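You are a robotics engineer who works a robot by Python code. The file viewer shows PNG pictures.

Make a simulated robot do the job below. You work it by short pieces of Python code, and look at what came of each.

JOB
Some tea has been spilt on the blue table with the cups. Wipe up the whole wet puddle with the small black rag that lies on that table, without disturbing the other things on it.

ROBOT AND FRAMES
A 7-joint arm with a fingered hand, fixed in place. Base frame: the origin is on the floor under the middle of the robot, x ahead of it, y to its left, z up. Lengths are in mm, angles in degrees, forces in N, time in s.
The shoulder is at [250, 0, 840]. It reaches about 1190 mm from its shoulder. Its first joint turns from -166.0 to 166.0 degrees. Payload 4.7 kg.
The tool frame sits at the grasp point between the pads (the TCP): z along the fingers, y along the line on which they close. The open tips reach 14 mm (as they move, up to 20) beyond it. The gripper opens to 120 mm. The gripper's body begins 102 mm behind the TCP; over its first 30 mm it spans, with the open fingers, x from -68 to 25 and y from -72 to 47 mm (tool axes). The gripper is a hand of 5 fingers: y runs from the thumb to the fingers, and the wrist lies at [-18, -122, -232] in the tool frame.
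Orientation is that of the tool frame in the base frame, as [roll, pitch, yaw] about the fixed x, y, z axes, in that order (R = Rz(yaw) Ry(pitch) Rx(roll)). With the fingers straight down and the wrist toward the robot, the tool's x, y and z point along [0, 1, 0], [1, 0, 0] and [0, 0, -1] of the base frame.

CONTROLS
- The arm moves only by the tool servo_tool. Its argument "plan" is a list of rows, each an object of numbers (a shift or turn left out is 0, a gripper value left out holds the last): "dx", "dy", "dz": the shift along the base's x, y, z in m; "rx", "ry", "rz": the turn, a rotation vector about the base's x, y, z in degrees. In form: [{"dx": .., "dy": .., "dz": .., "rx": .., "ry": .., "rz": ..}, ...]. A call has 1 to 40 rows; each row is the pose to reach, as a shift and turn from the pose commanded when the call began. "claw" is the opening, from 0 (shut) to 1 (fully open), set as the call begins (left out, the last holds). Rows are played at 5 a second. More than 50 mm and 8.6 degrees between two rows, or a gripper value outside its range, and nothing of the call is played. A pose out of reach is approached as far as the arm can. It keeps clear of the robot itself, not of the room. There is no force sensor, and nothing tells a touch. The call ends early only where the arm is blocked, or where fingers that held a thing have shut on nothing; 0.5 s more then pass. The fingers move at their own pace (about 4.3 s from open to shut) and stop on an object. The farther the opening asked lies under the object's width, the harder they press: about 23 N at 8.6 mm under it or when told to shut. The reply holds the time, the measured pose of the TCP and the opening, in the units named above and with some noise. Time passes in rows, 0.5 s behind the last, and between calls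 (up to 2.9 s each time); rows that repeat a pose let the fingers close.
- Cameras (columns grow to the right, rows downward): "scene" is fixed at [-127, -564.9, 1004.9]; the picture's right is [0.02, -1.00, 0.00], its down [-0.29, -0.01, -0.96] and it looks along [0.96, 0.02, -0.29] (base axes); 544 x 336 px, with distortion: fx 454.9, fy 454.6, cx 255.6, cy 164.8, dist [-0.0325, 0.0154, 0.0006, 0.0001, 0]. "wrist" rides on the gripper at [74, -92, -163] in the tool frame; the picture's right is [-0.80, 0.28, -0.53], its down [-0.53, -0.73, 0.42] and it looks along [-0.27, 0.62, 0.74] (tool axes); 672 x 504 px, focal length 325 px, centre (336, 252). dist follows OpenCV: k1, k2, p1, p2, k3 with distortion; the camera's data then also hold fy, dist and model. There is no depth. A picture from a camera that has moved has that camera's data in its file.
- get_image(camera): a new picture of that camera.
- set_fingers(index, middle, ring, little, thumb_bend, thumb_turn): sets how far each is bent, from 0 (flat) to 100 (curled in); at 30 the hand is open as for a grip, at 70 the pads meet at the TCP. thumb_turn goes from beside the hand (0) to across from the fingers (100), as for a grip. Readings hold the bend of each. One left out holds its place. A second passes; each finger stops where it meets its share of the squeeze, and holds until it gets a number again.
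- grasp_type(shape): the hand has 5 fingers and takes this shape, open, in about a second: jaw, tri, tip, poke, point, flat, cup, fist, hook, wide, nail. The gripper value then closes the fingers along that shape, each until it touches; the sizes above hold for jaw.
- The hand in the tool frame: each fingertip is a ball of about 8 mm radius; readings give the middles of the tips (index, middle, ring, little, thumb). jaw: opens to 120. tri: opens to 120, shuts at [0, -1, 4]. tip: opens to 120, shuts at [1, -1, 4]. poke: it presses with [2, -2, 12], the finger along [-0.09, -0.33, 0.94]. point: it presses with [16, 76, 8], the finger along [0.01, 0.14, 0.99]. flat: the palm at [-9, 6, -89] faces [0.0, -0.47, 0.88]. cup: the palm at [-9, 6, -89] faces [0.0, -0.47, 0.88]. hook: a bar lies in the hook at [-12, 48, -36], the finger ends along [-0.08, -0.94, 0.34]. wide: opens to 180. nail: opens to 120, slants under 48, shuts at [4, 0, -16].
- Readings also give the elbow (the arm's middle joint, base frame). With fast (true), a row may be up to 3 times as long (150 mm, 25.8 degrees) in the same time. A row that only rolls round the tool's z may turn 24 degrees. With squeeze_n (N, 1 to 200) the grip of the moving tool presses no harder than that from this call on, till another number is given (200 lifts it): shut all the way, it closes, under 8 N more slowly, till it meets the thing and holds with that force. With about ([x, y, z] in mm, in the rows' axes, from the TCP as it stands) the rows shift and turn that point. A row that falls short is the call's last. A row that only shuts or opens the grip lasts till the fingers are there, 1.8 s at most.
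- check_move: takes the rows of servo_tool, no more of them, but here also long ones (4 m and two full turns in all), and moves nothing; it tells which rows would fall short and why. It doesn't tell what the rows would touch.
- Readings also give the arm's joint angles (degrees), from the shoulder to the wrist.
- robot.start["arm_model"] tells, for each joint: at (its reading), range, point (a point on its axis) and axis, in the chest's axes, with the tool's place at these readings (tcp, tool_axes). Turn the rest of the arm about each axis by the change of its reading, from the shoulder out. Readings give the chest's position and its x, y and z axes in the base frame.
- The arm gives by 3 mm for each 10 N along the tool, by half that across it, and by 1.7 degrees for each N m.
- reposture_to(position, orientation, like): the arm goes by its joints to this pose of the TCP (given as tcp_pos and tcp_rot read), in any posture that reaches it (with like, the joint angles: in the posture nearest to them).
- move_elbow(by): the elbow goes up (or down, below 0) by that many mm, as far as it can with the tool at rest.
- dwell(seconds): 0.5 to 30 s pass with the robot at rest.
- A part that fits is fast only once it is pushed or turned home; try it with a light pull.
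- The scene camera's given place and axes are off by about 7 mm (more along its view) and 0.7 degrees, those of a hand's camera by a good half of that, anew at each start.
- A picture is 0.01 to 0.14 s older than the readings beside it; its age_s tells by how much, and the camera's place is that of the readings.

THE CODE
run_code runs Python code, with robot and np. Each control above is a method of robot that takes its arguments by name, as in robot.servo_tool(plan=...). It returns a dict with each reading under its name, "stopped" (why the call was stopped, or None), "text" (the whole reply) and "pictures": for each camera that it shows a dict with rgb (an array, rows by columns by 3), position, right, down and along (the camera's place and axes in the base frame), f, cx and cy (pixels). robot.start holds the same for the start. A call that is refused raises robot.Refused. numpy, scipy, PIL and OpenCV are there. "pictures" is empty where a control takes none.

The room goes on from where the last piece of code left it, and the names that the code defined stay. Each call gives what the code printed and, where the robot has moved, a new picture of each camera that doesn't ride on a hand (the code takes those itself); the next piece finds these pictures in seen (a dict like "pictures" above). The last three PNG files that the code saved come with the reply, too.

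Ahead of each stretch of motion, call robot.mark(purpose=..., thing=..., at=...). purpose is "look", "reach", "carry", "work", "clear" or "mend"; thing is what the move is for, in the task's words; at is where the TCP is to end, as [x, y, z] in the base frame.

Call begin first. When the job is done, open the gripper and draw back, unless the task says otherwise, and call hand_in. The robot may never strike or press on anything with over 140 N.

Request:
begin()

```text
The code runs in /workdir/runs/start0.
t: 0.0
tcp_pos: [483.9, -422.8, 801.9]
tcp_rot: [179.9, 0.0, 90.0]
grip_width: 119.6
shape: jaw
bend: [30.0, 30.0, 30.0, 30.0, 30.0, 97.0]
fingertips: [[7.0, 67.4, 4.2], [-12.8, 68.7, 5.1], [-32.9, 70.2, 0.3], [-51.2, 67.0, -22.1], [-0.4, -69.0, 3.5]]
joint angles: [75.7, -3.2, 23.3, 112.9, 50.4, 49.2, -110.6]
elbow: [277.2, -107.2, 1299.6]
chest position: [251.6, 0.4, 839.7]
chest axes: [[1.0, 0.0002, -0.0001], [-0.0002, 1.0, 0.0001], [0.0001, -0.0001, 1.0]]
at 0 s; pictures: scene
```

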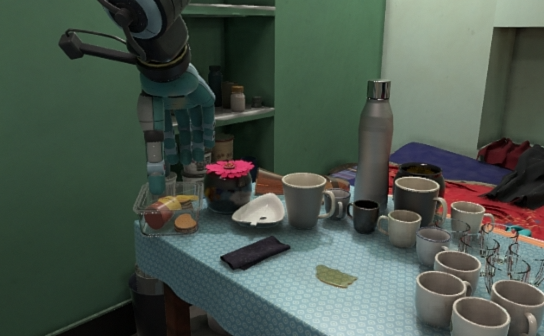

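```python
from PIL import Image
import cv2, json
print(robot.start.keys())
print(robot.start['arm_model'])
s=robot.get_image(camera='scene'); w=robot.get_image(camera='wrist')
print(s['text']); print(w['text'])
S=s['pictures']['scene']; W=w['pictures']['wrist']
for P in (S,W): print({k:v for k,v in P.items() if k!='rgb'})
Image.fromarray(S['rgb']).resize((1632,1008),Image.LANCZOS).save('s0.png')
Image.fromarray(W['rgb']).resize((1344,1008),Image.LANCZOS).save('w0.png')
```

```text
dict_keys(['stopped', 'text', 't', 'tcp_pos', 'tcp_rot', 'grip_width', 'shape', 'bend', 'fingertips', 'joint angles', 'elbow', 'chest position', 'chest axes', 'pictures', 'arm_model'])
{'at': [75.7, -3.19, 23.31, 112.91, 50.38, 49.2, -110.61], 'range': [[-164.0, 164.0], [-84.0, 118.0], [-26.0, 95.0], [2.0, 147.0], [-164.0, 164.0], [-115.0, 115.0], [-172.0, 172.0]], 'point': [[-0.1, 0.1, -159.9], [-0.1, 0.1, 0.1], [-3.4, 13.2, 243.5], [27.1, -106.7, 457.8], [59.2, -232.8, 394.5], [112.3, -441.1, 193.9], [154.5, -441.1, 138.0]], 'axis': [[0.0001, -0.0001, -1.0], [0.969, 0.2469, 0.0001], [0.969, 0.2469, 0.0001], [0.969, 0.2469, 0.0001], [0.1806, -0.7084, -0.6823], [0.7477, -0.3518, 0.5632], [0.6017, 0.0002, -0.7987]], 'slides': [False, False, False, False, False, False, False], 'tcp': [234.8, -423.2, -38.4], 'tool_axes': [[-0.0002, 1.0, 0.0001], [1.0, 0.0002, -0.0001], [-0.0001, 0.0001, -1.0]]}
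taken
taken
{'position': array([-127. , -564.9, 1004.9]), 'right': array([ 0.0243, -0.9997,  0.    ]), 'down': array([-0.2943, -0.0072, -0.9557]), 'along': array([ 0.9554,  0.0233, -0.2944]), 'f': 454.9, 'cx': 255.6, 'cy': 164.8, 'fy': 454.6, 'dist': array([-0.0325,  0.0154,  0.0006,  0.0001,  0.    ]), 'model': 'radial', 'age_s': 0.035}
{'position': array([ 393.2, -350.4,  963.6]), 'right': array([ 0.2787, -0.8044,  0.5246]), 'down': array([-0.7323, -0.5314, -0.4258]), 'along': array([ 0.6213, -0.2655, -0.7372]), 'f': 324.6, 'cx': 336.0, 'cy': 252.0, 'age_s': 0.03}
at 0 s; pictures: s0.png, w0.png
```

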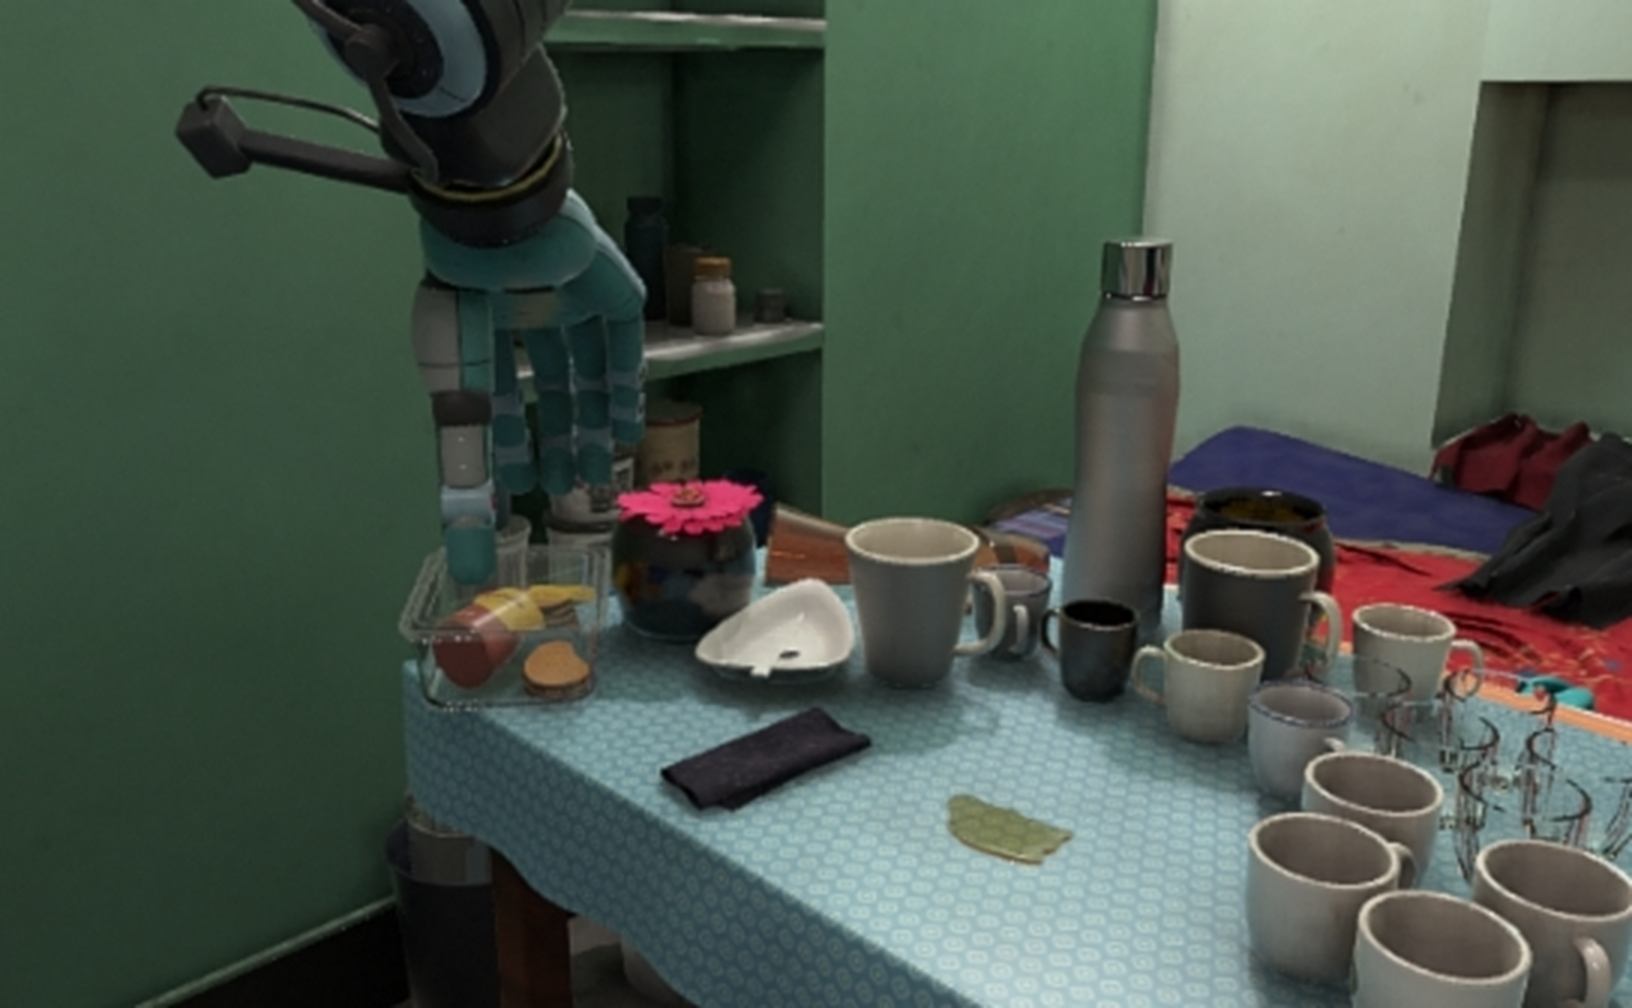

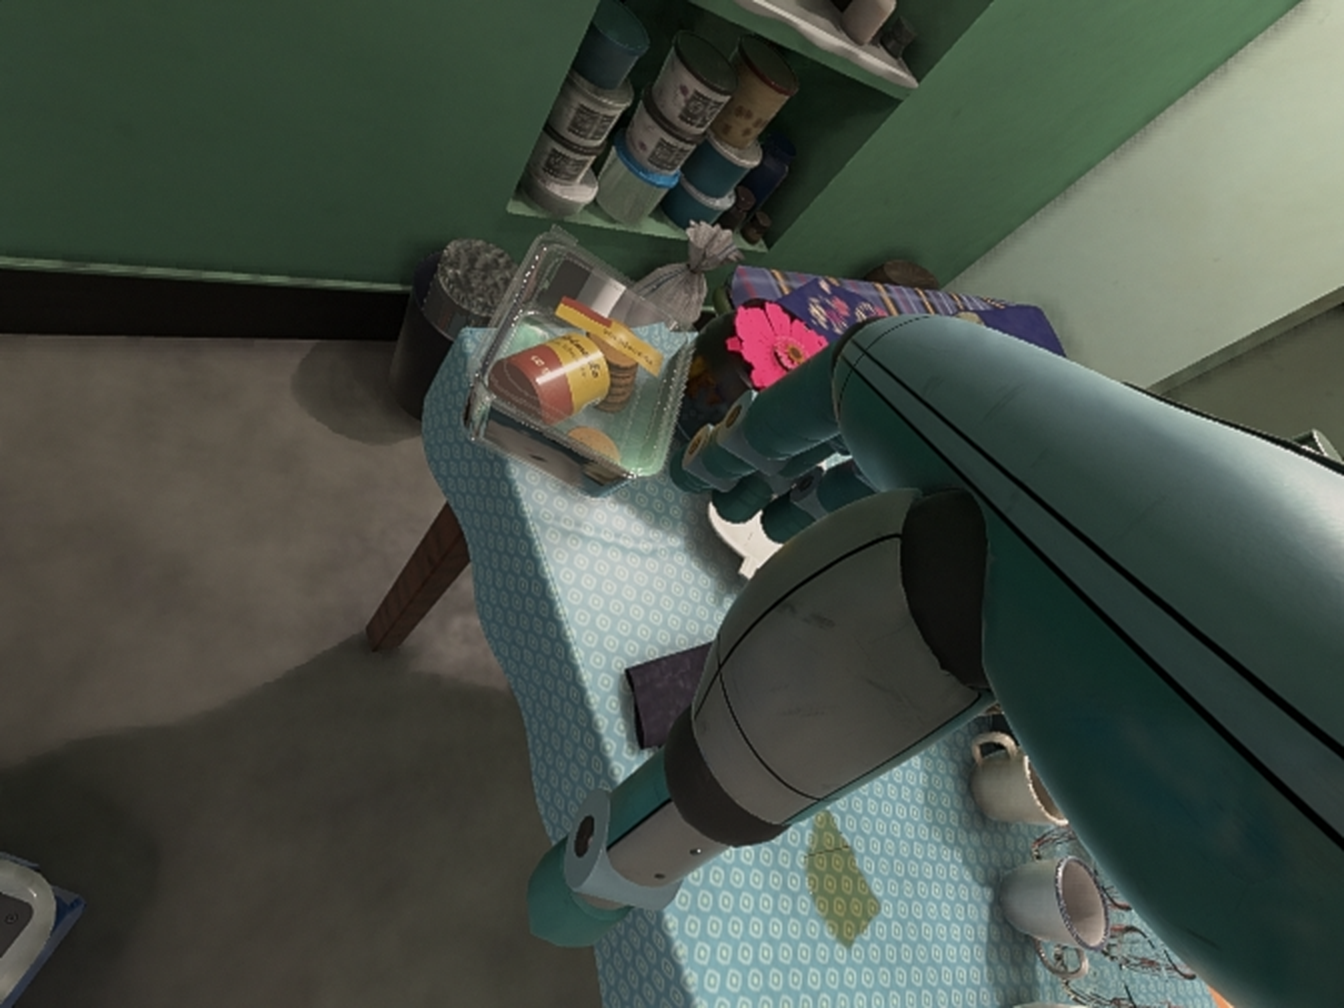

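```python
def ray(P,u,v):
    if 'dist' in P:
        K=np.array([[P['f'],0,P['cx']],[0,P['fy'],P['cy']],[0,0,1]])
        x,y=cv2.undistortPoints(np.array([[[u,v]]],float),K,np.array(P['dist'])).ravel()
    else: x,y=(u-P['cx'])/P['f'],(v-P['cy'])/P['f']
    d=P['along']+x*P['right']+y*P['down']; return np.array(P['position'],float),d/np.linalg.norm(d)
def tri(*rs):
    A=np.zeros((3,3));b=np.zeros(3)
    for o,d in rs:
        M=np.eye(3)-np.outer(d,d);A+=M;b+=M@o
    p=np.linalg.solve(A,b); return p,[np.linalg.norm(np.cross(p-o,d)) for o,d in rs]
def onz(P,u,v,z):
    o,d=ray(P,u,v); return o+d*(z-o[2])/d[2]
def proj(P,p):
    q=np.array(p,float)-P['position']; x=q@P['right']/(q@P['along']); y=q@P['down']/(q@P['along'])
    if 'dist' in P:
        k=P['dist'];r=x*x+y*y;m=1+k[0]*r+k[1]*r*r;x*=m;y*=m
    return np.array([P['cx']+P['f']*x,P['cy']+P.get('fy',P['f'])*y])
def crop(P,x0,y0,x1,y1,k,name,g=1.0):
    a=P['rgb'][y0:y1,x0:x1]
    a=(255*(a/255.)**g).astype(np.uint8)
    Image.fromarray(a).resize(((x1-x0)*k,(y1-y0)*k),Image.BICUBIC).save(name)
np.set_printoptions(precision=1,suppress=True)
for a,b in [((662,772),(627,670)),((700,808),(640,748)),((955,797),(823,812)),((1040,862),(850,946)),((1072,835),(879,905)),((688,495),(793,353))]:
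    print(tri(ray(S,a[0]/3-.5,a[1]/3-.5),ray(W,b[0]/2-.5,b[1]/2-.5)))
crop(S,205,220,375,300,8,'s0c.png',0.7)
crop(W,280,300,480,490,6,'w0c.png',0.7)
```

```text
(array([ 552.8, -484.9,  630.4]), [np.float64(4.8476480602810526), np.float64(4.8476480602807595)])
(array([ 516.4, -508.8,  629. ]), [np.float64(4.836345867447541), np.float64(4.836345867447547)])
(array([ 536.7, -647.5,  625.1]), [np.float64(4.888221544065419), np.float64(4.8882215440653365)])
(array([ 472.6, -682.8,  624.3]), [np.float64(5.771833173571721), np.float64(5.771833173571625)])
(array([ 501.8, -704.8,  622.6]), [np.float64(5.345517441179499), np.float64(5.345517441179278)])
(array([ 776.4, -484.2,  722.8]), [np.float64(4.753192591905549), np.float64(4.753192591905481)])
at 0 s; pictures: s0c.png, w0c.png
```

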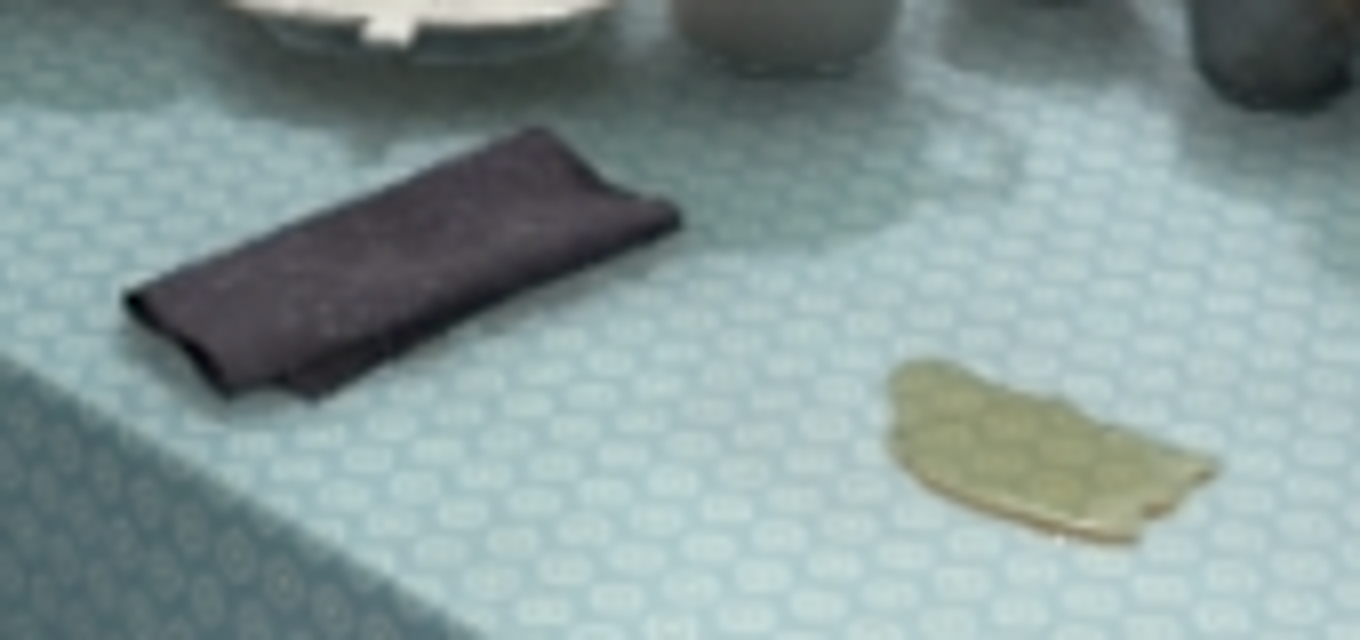

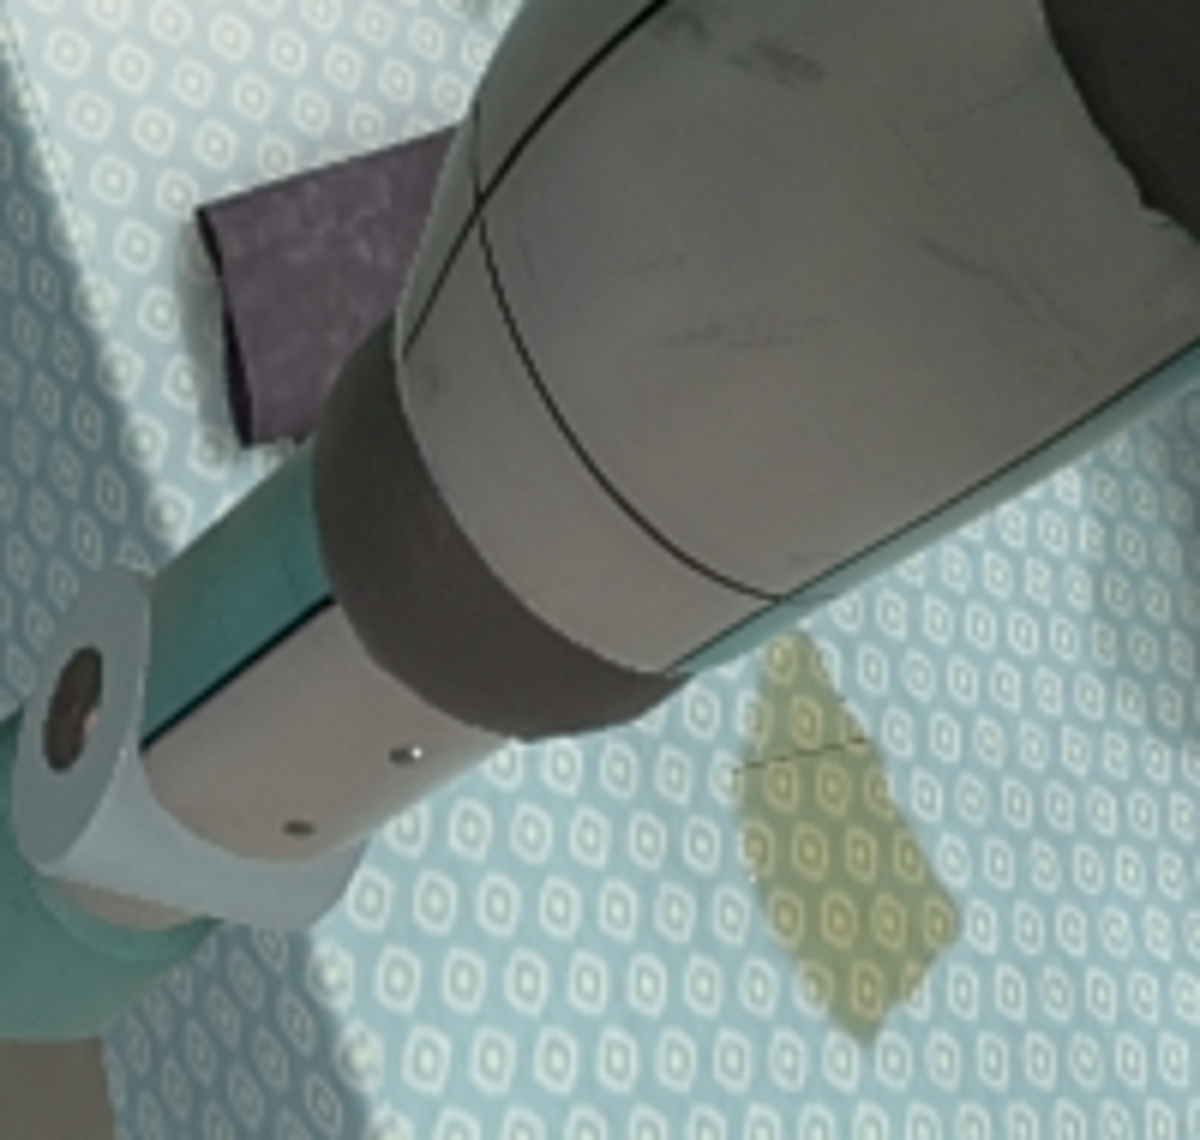

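```python
from scipy.spatial.transform import Rotation as Rot
def projN(P,pts):
    q=pts-P['position']; zz=q@P['along']; x=q@P['right']/zz; y=q@P['down']/zz
    if 'dist' in P:
        k=P['dist'];r=x*x+y*y;m=1+k[0]*r+k[1]*r*r;x=x*m;y=y*m
    return np.stack([P['cx']+P['f']*x,P['cy']+P.get('fy',P['f'])*y],-1)
def top(P,z,x0=350,x1=800,y0=-900,y1=-400,k=2,grid=True):
    xs=np.arange(x1,x0,-1/k);ys=np.arange(y1,y0,-1/k)
    X,Y=np.meshgrid(xs,ys,indexing='ij')
    uv=projN(P,np.stack([X,Y,np.full_like(X,z)],-1)).astype(np.float32)
    im=cv2.remap(P['rgb'],uv[...,0],uv[...,1],cv2.INTER_CUBIC).copy()
    if grid:
        for x in range(int(np.ceil(x0/50)*50),x1+1,50):
            r=int((x1-x)*k);cv2.line(im,(0,r),(im.shape[1],r),(255,255,0),1);cv2.putText(im,str(x),(2,r-2),0,0.45,(255,0,0),1)
        for y in range(int(np.ceil(y0/50)*50),y1+1,50):
            c=int((y1-y)*k);cv2.line(im,(c,0),(c,im.shape[0]),(255,255,0),1);cv2.putText(im,str(y),(c+2,12),0,0.45,(255,0,0),1)
    return im
Image.fromarray(top(S,624)).save('ts.png');Image.fromarray(top(W,624)).save('tw.png')
def pose(r): return np.array(r['tcp_pos'],float),Rot.from_euler('xyz',r['tcp_rot'],degrees=True).as_matrix()
p,R=pose(robot.start)
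tips=np.array(robot.start['fingertips'])@R.T+p
im=cv2.resize(S['rgb'][0:220,40:240],None,fx=5,fy=5,interpolation=cv2.INTER_CUBIC)
im=(255*(im/255.)**0.6).astype(np.uint8)
for t in list(tips)+[W['position']]:
    u=(proj(S,t)-[40,0]+.5)*5; cv2.circle(im,tuple(int(a) for a in u),int(5*8*455/np.linalg.norm(t-S['position'])),(255,0,0),1)
    print(t,proj(S,t), proj(W,t)*2)
Image.fromarray(im).save('sh.png')
```

```text
[ 551.3 -415.8  797.8] [171.1 163. ] [698.5 475.5]
[ 552.6 -435.6  796.9] [183.8 163.4] [739.8 502.7]
[ 554.1 -455.7  801.7] [196.5 160.3] [789.2 522.5]
[ 550.9 -474.   824.1] [207.5 147.1] [867.1 530.7]
[ 414.9 -423.2  798.3] [155.3 193.6] [579.2 895.1]
code2:16: RuntimeWarning: invalid value encountered in scalar divide
  q=np.array(p,float)-P['position']; x=q@P['right']/(q@P['along']); y=q@P['down']/(q@P['along'])
[ 393.2 -350.4  963.6] [78.1 63.6] [nan nan]
at 0 s; pictures: ts.png, tw.png, sh.png
```

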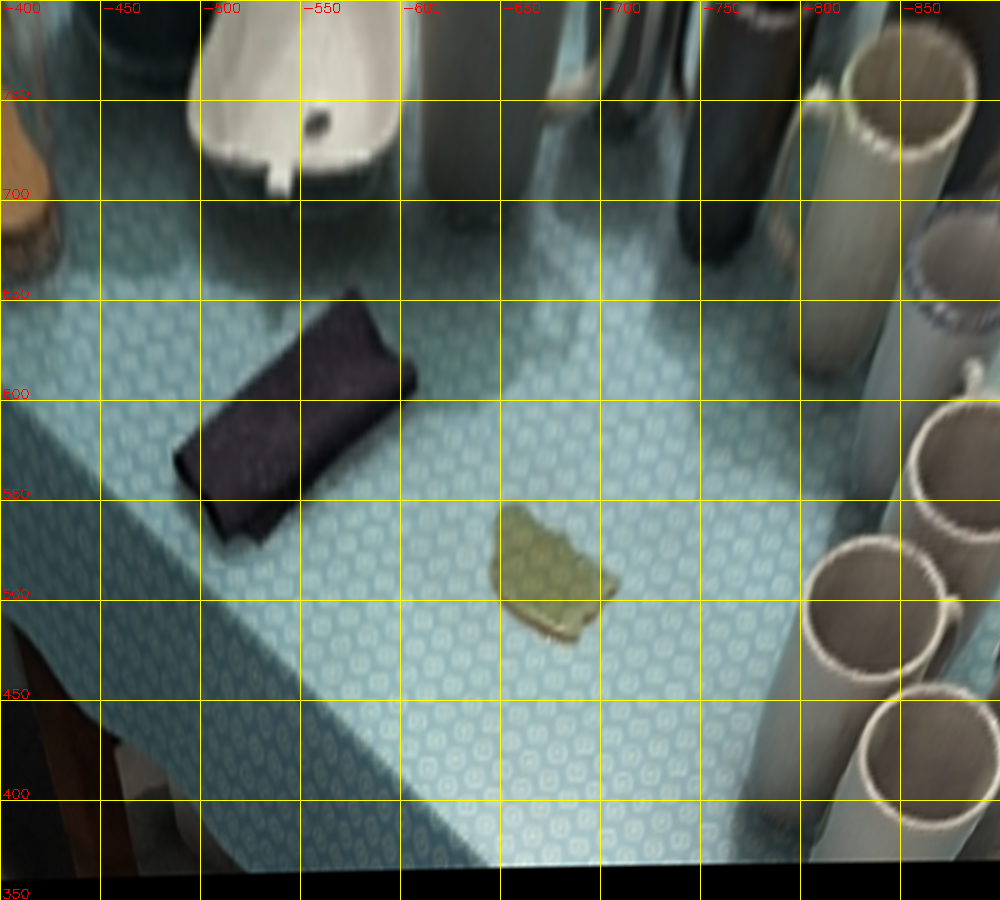

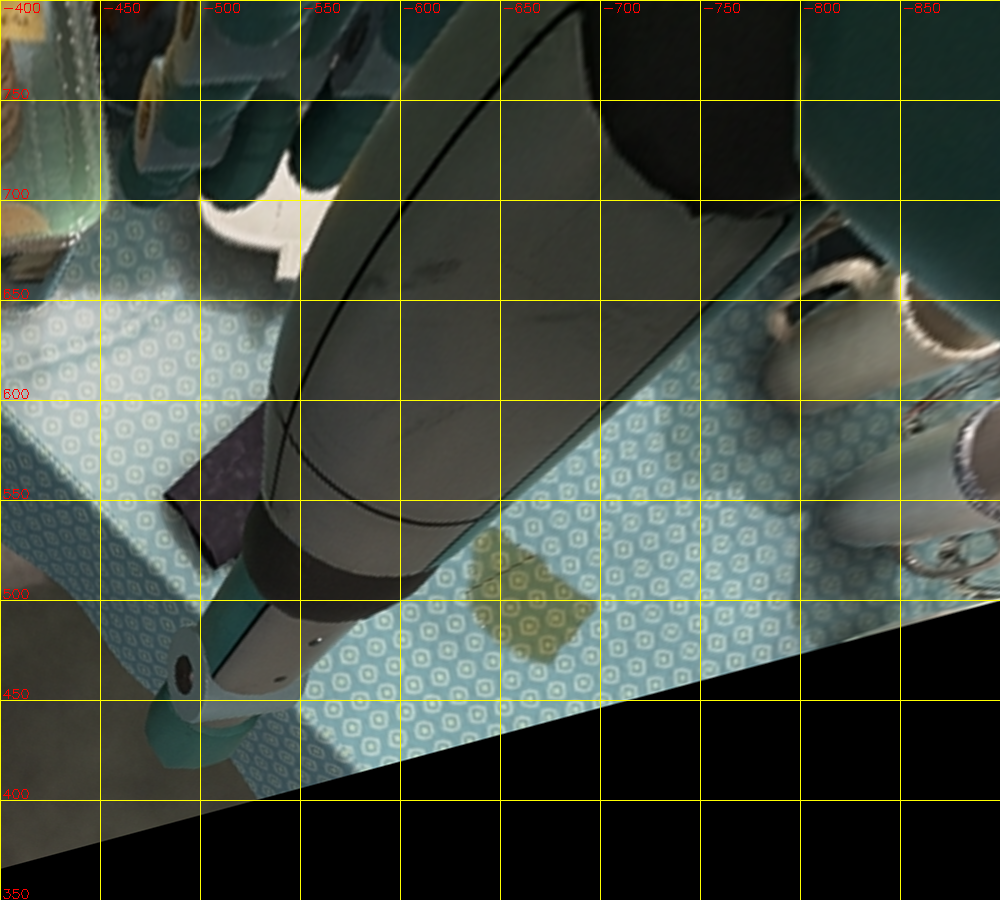

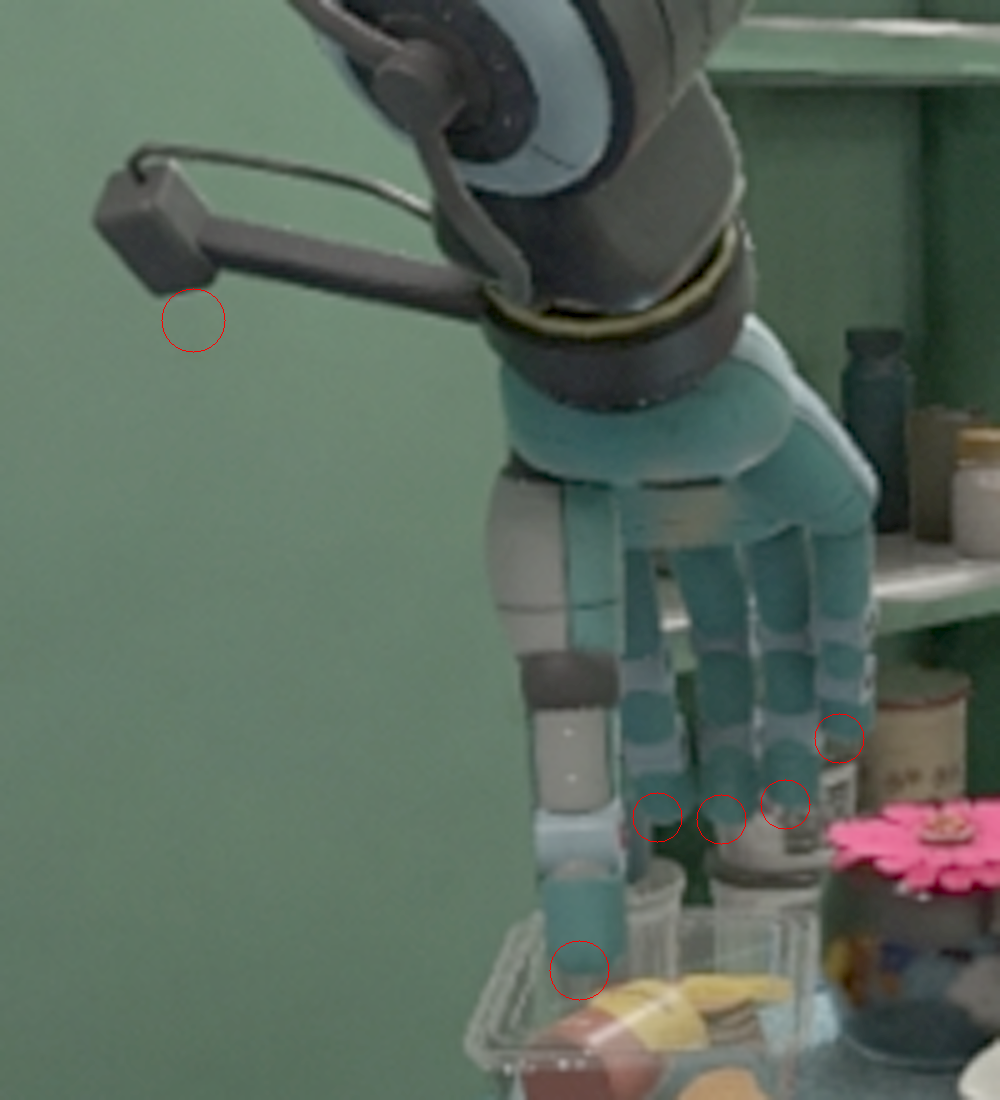

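```python
def overlay(P,r,box,k,name,g=0.6):
    p,R=pose(r); tips=np.array(r['fingertips'])@R.T+p
    x0,y0,x1,y1=box
    im=cv2.resize(P['rgb'][y0:y1,x0:x1],None,fx=k,fy=k,interpolation=cv2.INTER_CUBIC)
    im=(255*(im/255.)**g).astype(np.uint8)
    for t in tips:
        d=t-P['position'];d/=np.linalg.norm(d);a=np.cross(d,[0,0,1.]);a/=np.linalg.norm(a);b=np.cross(d,a)
        pts=np.array([(proj(P,t+8*(np.cos(q)*a+np.sin(q)*b))-[x0,y0]+.5)*k for q in np.linspace(0,6.283,40)])
        cv2.polylines(im,[pts.astype(np.int32)],True,(255,0,0),1)
    Image.fromarray(im).save(name)
overlay(W,robot.start,(250,190,450,490),4,'wh.png')
def rows_to(p0,R0,p1,R1,n,ease=True):
    rv=Rot.from_matrix(R1@R0.T).as_rotvec(degrees=True);d=(np.array(p1)-p0)/1000
    out=[]
    for i in range(1,n+1):
        s=i/n
        if ease: s=0.5*s+0.5*(3*s*s-2*s**3)
        out.append(dict(zip(['dx','dy','dz','rx','ry','rz'],map(float,list(d*s)+list(rv*s)))))
    return out
def Rdown(a): return Rot.from_euler('xyz',[180,0,90+a],degrees=True).as_matrix()
for a in (-47,43):
    c=robot.check_move(plan=rows_to(p,R,[580,-545,630],Rdown(a),10)); print(a,c['text'])
c=robot.check_move(plan=rows_to(p,R,[460,-690,630],Rdown(-47),12)); print(c['text'])
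ims=[robot.get_image(camera='scene')['pictures']['scene']['rgb'].astype(float) for i in range(8)]
S0=dict(S);S0['rgb']=np.mean(ims,0).astype(np.uint8)
crop(S0,210,225,300,280,14,'s0c.png',0.5)
```

```text
-47 every row is in reach
fingertips at the last pose, as now bent (base frame): [[632.0, -590.0, 625.0], [618.0, -604.0, 624.0], [604.0, -618.0, 629.0], [589.0, -629.0, 651.0], [534.0, -495.0, 627.0]]
43 every row is in reach
fingertips at the last pose, as now bent (base frame): [[626.0, -494.0, 625.0], [640.0, -509.0, 624.0], [654.0, -523.0, 629.0], [665.0, -537.0, 651.0], [530.0, -593.0, 627.0]]
every row is in reach
fingertips at the last pose, as now bent (base frame): [[512.0, -735.0, 625.0], [498.0, -749.0, 624.0], [484.0, -763.0, 629.0], [469.0, -774.0, 651.0], [414.0, -640.0, 627.0]]
at 0 s; pictures: scene, wh.png, s0c.png
```

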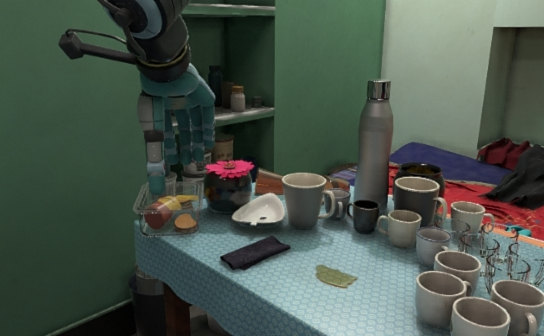

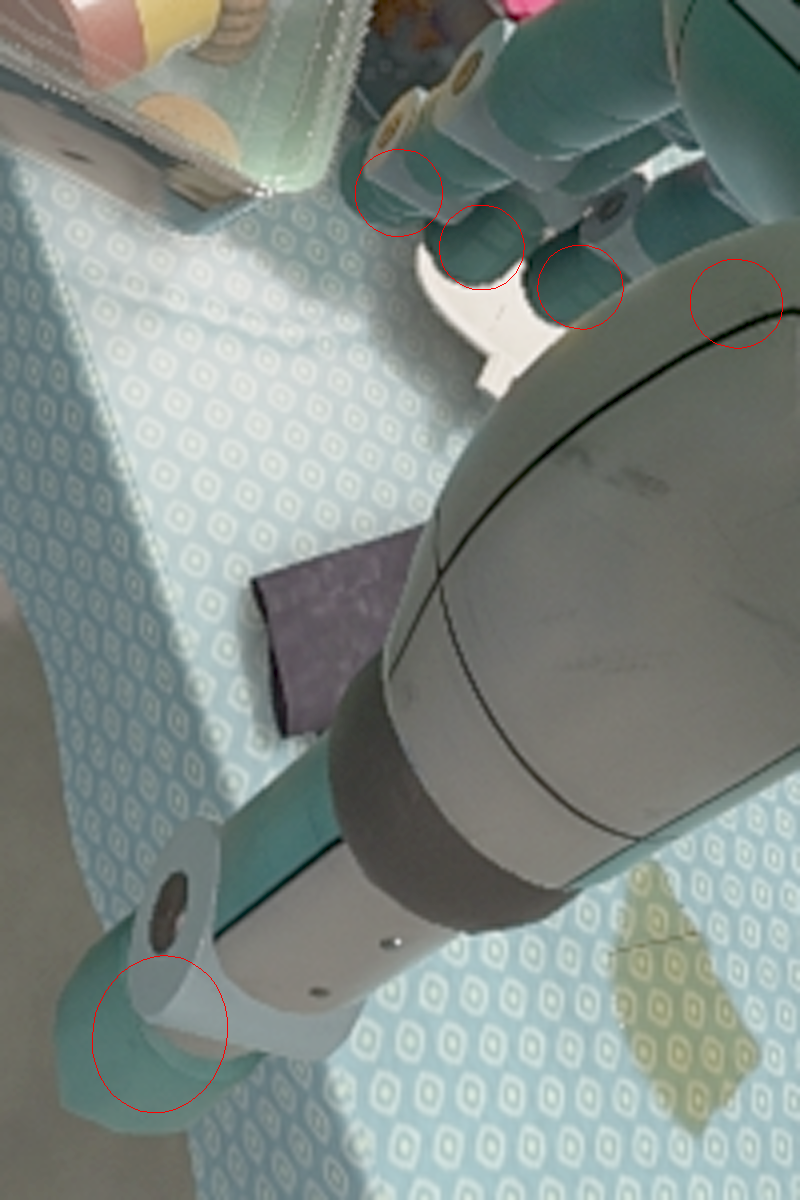

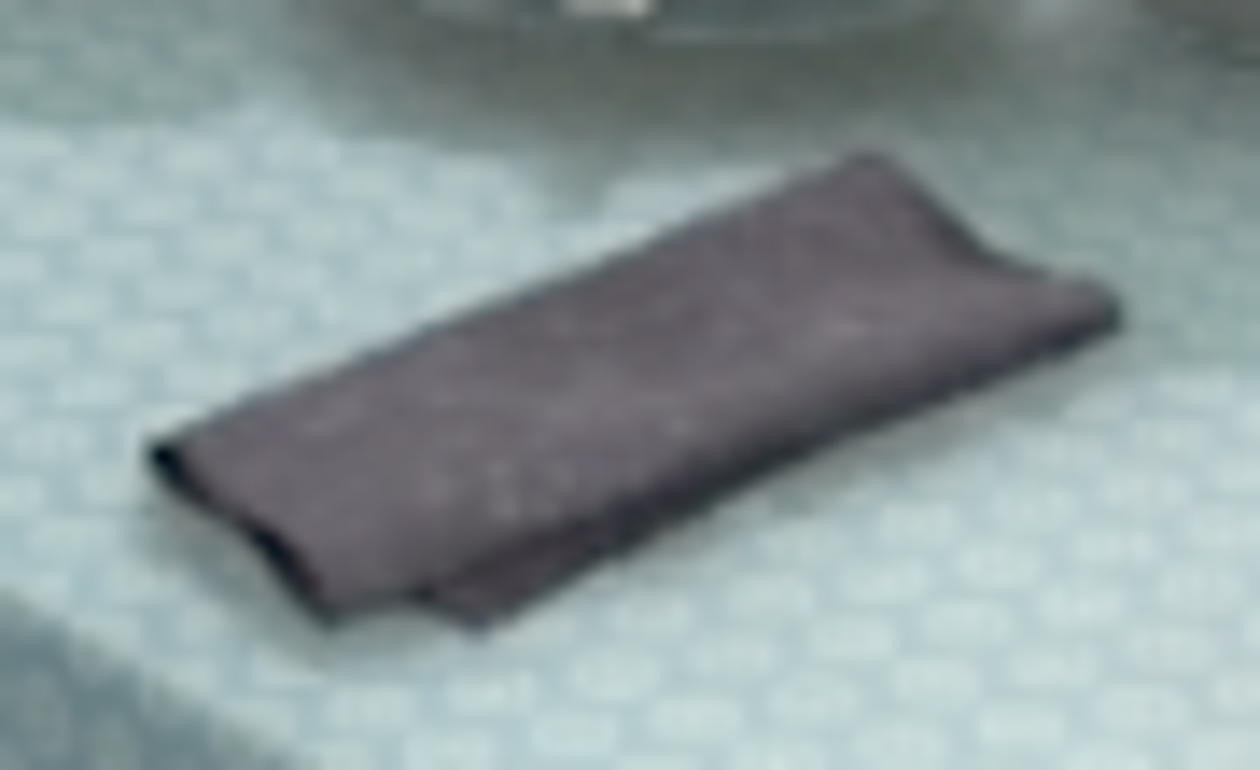

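```python
cmd_p=np.array([484.,-423.,802.]); cmd_R=Rdown(0)
log=[]
def go(p1,R1=None,n=5,ease=True,**kw):
    global cmd_p,cmd_R,last
    if R1 is None: R1=cmd_R
    r=robot.servo_tool(plan=rows_to(cmd_p,cmd_R,p1,R1,n,ease),**kw)
    cmd_p=np.array(p1,float);cmd_R=R1;last=r;log.append((cmd_p.copy(),r))
    print(r['text']);return r
def pics():
    return robot.get_image(camera='scene')['pictures']['scene'],robot.get_image(camera='wrist')['pictures']['wrist']
robot.mark(purpose='reach',thing='small black rag',at=[574,-540,632])
r1=go([572,-538,695],Rdown(-47),9,claw=0.6)
S1,W1=pics()
Image.fromarray(W1['rgb']).resize((1344,1008),Image.LANCZOS).save('w1.png')
overlay(S1,r1,(180,130,380,300),6,'sh.png')
Image.fromarray(top(W1,618,450,700,-680,-430,4)).save('tw.png')
```

```text
t: 2.4
tcp_pos: [571.5, -537.7, 693.1]
tcp_rot: [-179.7, 0.0, 43.3]
grip_width: 71.5
shape: jaw
bend: [46.0, 46.0, 46.0, 46.0, 47.0, 99.0]
fingertips: [[6.6, 44.3, 4.8], [-12.6, 44.2, 4.5], [-33.0, 45.9, 0.2], [-51.0, 47.6, -13.7], [0.4, -44.8, 3.1]]
joint angles: [63.9, 6.9, 32.6, 102.9, 78.7, 10.4, -92.4]
elbow: [345.4, -192.8, 1244.8]
joints allow a turn about the tool's z of: [150.0, -150.0]
chest position: [251.6, 0.3, 839.7]
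chest axes: [[1.0, 0.0, -0.0001], [0.0, 1.0, 0.0001], [0.0001, -0.0001, 1.0]]
at 2 s; pictures: scene, w1.png, sh.png, tw.png
```

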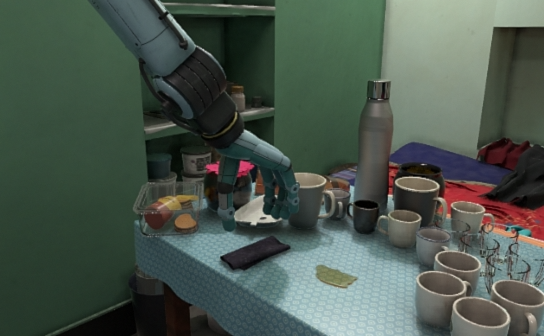

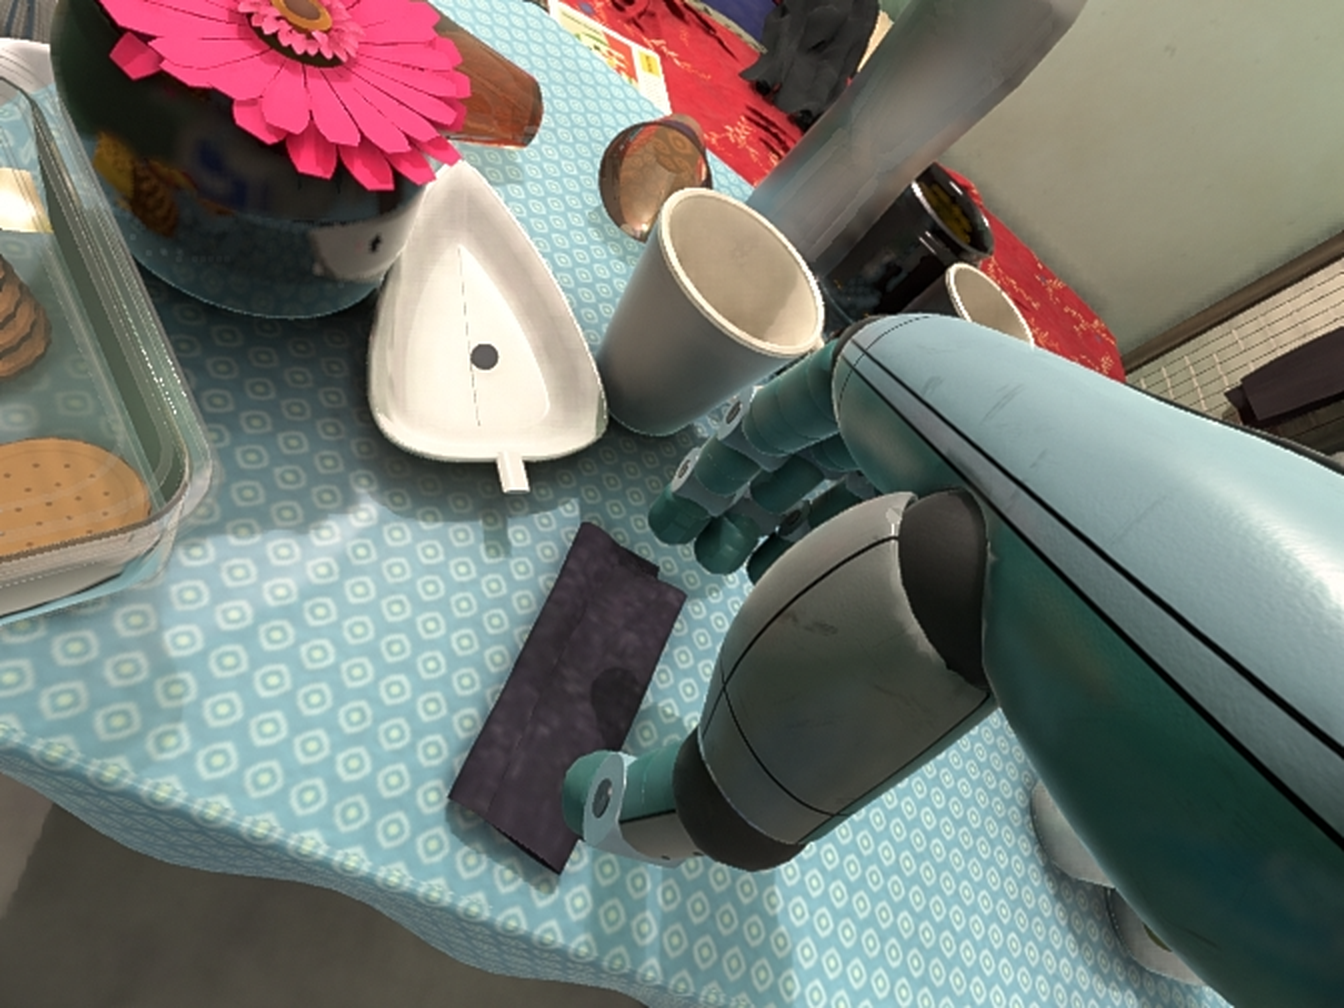

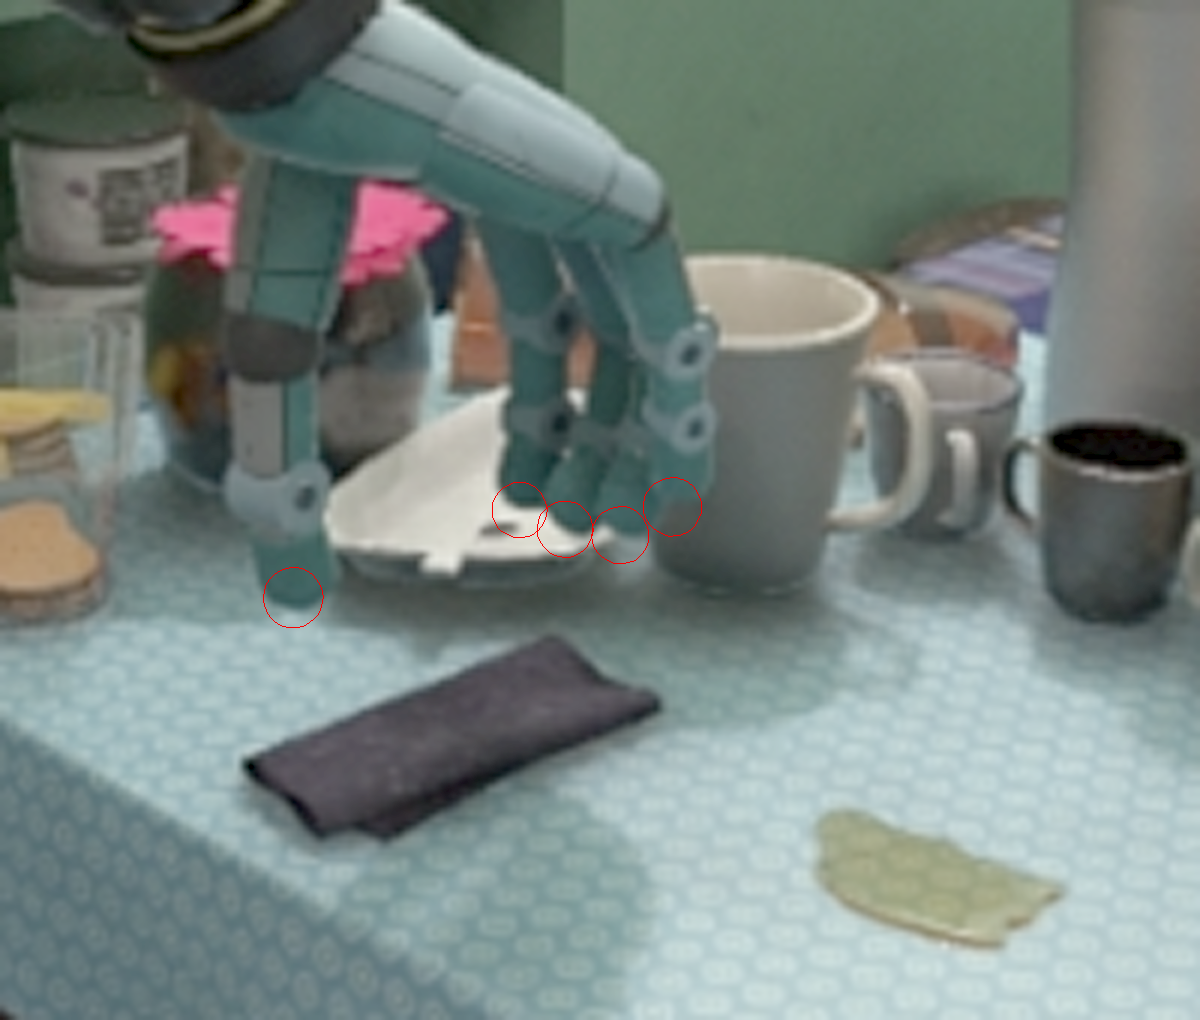

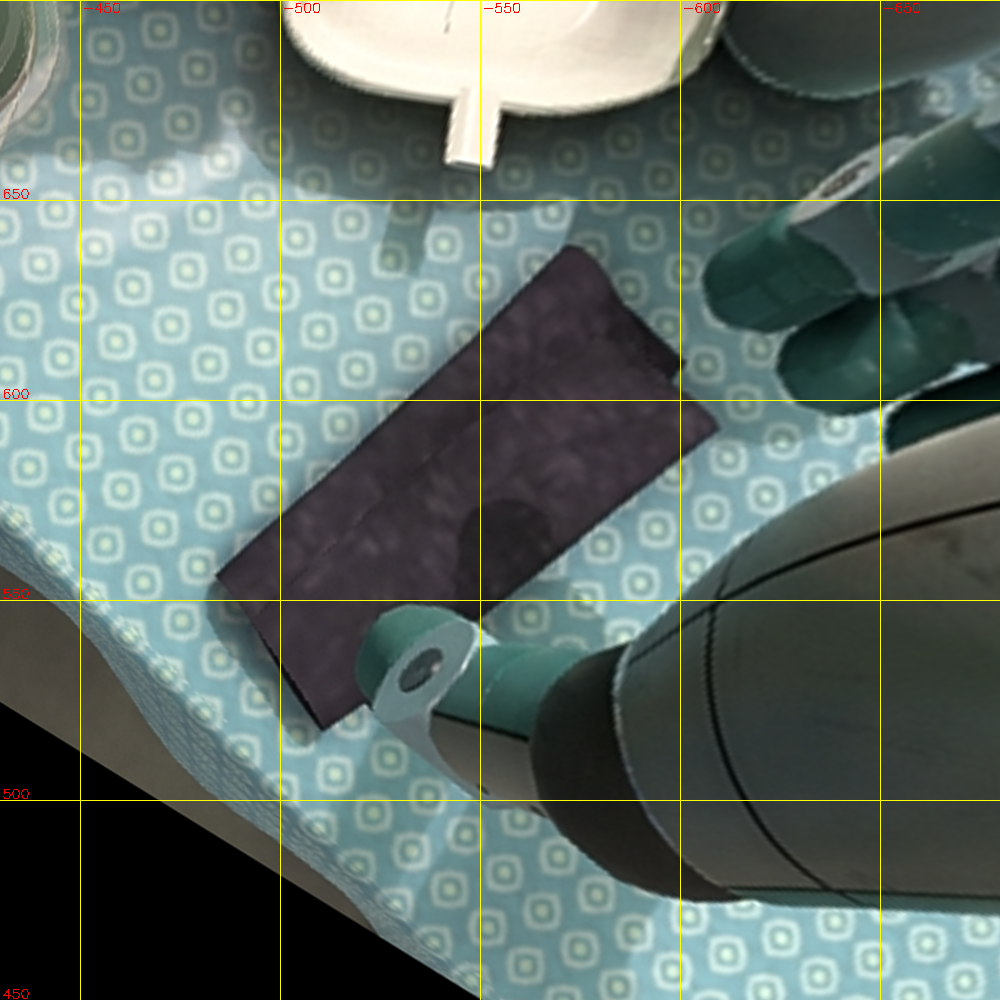

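```python
def samp(P,X,Y,z):
    uv=projN(P,np.stack([X,Y,np.full_like(X,z)],-1)).astype(np.float32)
    g=P['rgb'][...,0].astype(np.float32)
    a=cv2.remap(g,uv[...,0],uv[...,1],cv2.INTER_CUBIC)
    a=np.log(np.maximum(a,1));return cv2.GaussianBlur(a,(0,0),1.5)-cv2.GaussianBlur(a,(0,0),10)
X,Y=np.meshgrid(np.arange(590,640,.5),np.arange(-505,-440,.5),indexing='ij')
X2,Y2=np.meshgrid(np.arange(582,648,.5),np.arange(-513,-432,.5),indexing='ij')
for z in range(600,634,3):
    m=cv2.matchTemplate(samp(W1,X2,Y2,z),samp(W,X,Y,z),cv2.TM_CCOEFF_NORMED)
    i,j=np.unravel_index(m.argmax(),m.shape);print(z,round(float(m.max()),2),i/2-8,j/2-8)
for nm,a,b,c in [('A',(662,772),(626,669),(449,797)),('B',(700,808),(641,748),(559,874)),('tab',(750,675),(739,572),(504,492))]:
    print(nm,tri(ray(W1,c[0]/2-.5,c[1]/2-.5),ray(W,b[0]/2-.5,b[1]/2-.5)),tri(ray(W1,c[0]/2-.5,c[1]/2-.5),ray(S,a[0]/3-.5-1,a[1]/3-.5+4.5)))
crop(W1,200,240,380,450,5,'w1c.png',0.5)
```

```text
600 0.91 -5.5 2.0
603 0.9 -4.5 1.5
606 0.91 -3.0 1.0
609 0.91 -1.5 1.0
612 0.9 -0.5 0.5
615 0.91 1.0 0.0
618 0.9 2.5 -0.5
621 0.9 3.5 -1.0
624 0.88 5.0 -1.5
627 0.88 6.0 -1.5
630 0.86 7.5 -2.0
633 0.84 8.0 -2.5
A (array([ 556.2, -484.2,  617.8]), [np.float64(0.012318137624127295), np.float64(0.012318137624309652)]) (array([ 556.8, -484.9,  622.3]), [np.float64(1.843761679466937), np.float64(1.8437616794669627)])
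B (array([ 517.9, -509.7,  618.6]), [np.float64(0.4054331754483026), np.float64(0.4054331754483668)]) (array([ 518.8, -509.9,  622.3]), [np.float64(1.0981940825091836), np.float64(1.0981940825092962)])
tab (array([ 652.9, -532.6,  634.4]), [np.float64(0.3060311223572396), np.float64(0.30603112235756097)]) (array([ 651.8, -531.9,  638.2]), [np.float64(0.824118650116575), np.float64(0.8241186501164564)])
at 2 s; pictures: w1c.png
```

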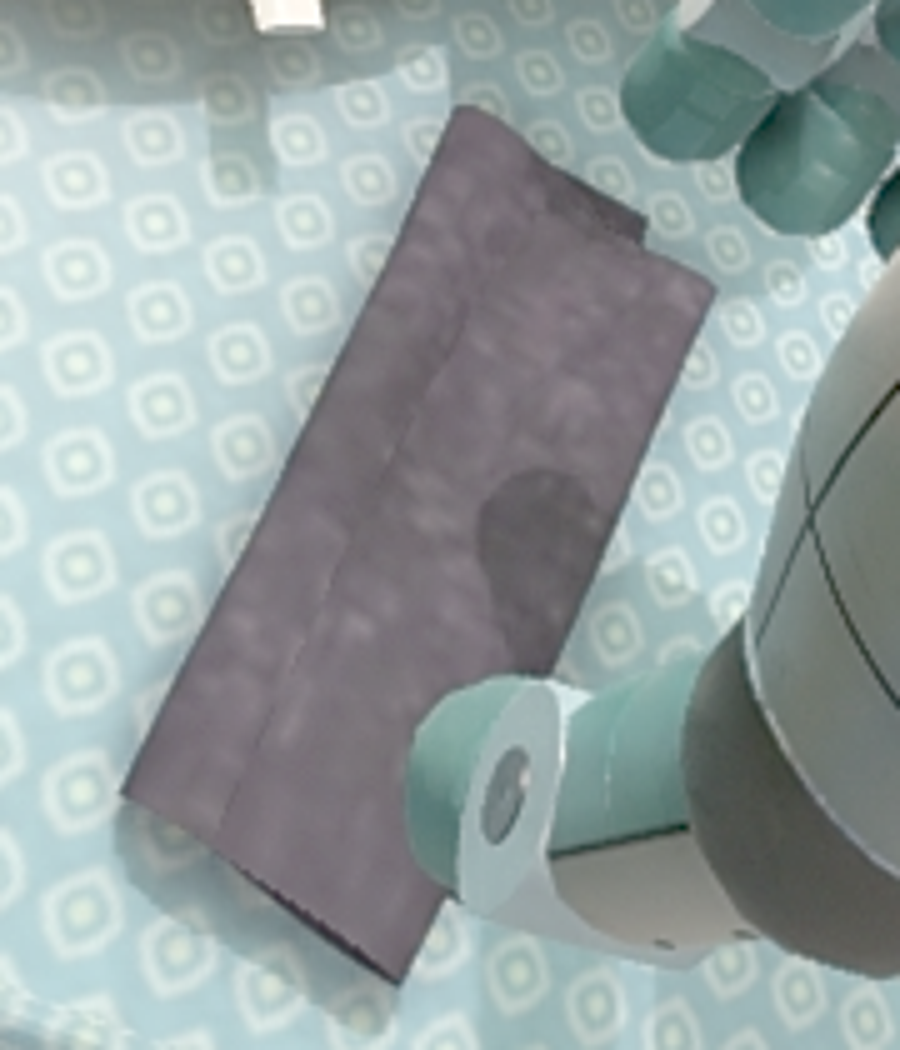

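```python
robot.mark(purpose='reach',thing='small black rag',at=[580,-540,631])
r2=go([580,-540,632],Rdown(-50),6,claw=0.5)
S2,W2=pics()
crop(W2,200,200,450,480,4,'w2c.png',0.6)
overlay(S2,r2,(200,190,320,290),9,'sh.png')
```

```text
t: 4.2
tcp_pos: [580.6, -540.3, 635.2]
tcp_rot: [179.9, 0.3, 40.3]
grip_width: 59.6
shape: jaw
bend: [50.0, 51.0, 50.0, 50.0, 49.0, 100.0]
fingertips: [[7.4, 38.2, 4.2], [-13.1, 36.8, 4.4], [-32.4, 38.3, 0.0], [-51.1, 41.4, -13.9], [0.3, -40.0, 2.6]]
joint angles: [62.5, 0.2, 54.8, 88.5, 89.7, 7.4, -100.0]
elbow: [357.1, -199.1, 1188.5]
joints allow a turn about the tool's z of: [150.0, -160.0]
chest position: [251.5, 0.4, 839.7]
chest axes: [[1.0, 0.0001, 0.0], [-0.0001, 1.0, 0.0], [0.0, 0.0, 1.0]]
at 4 s; pictures: scene, w2c.png, sh.png
```

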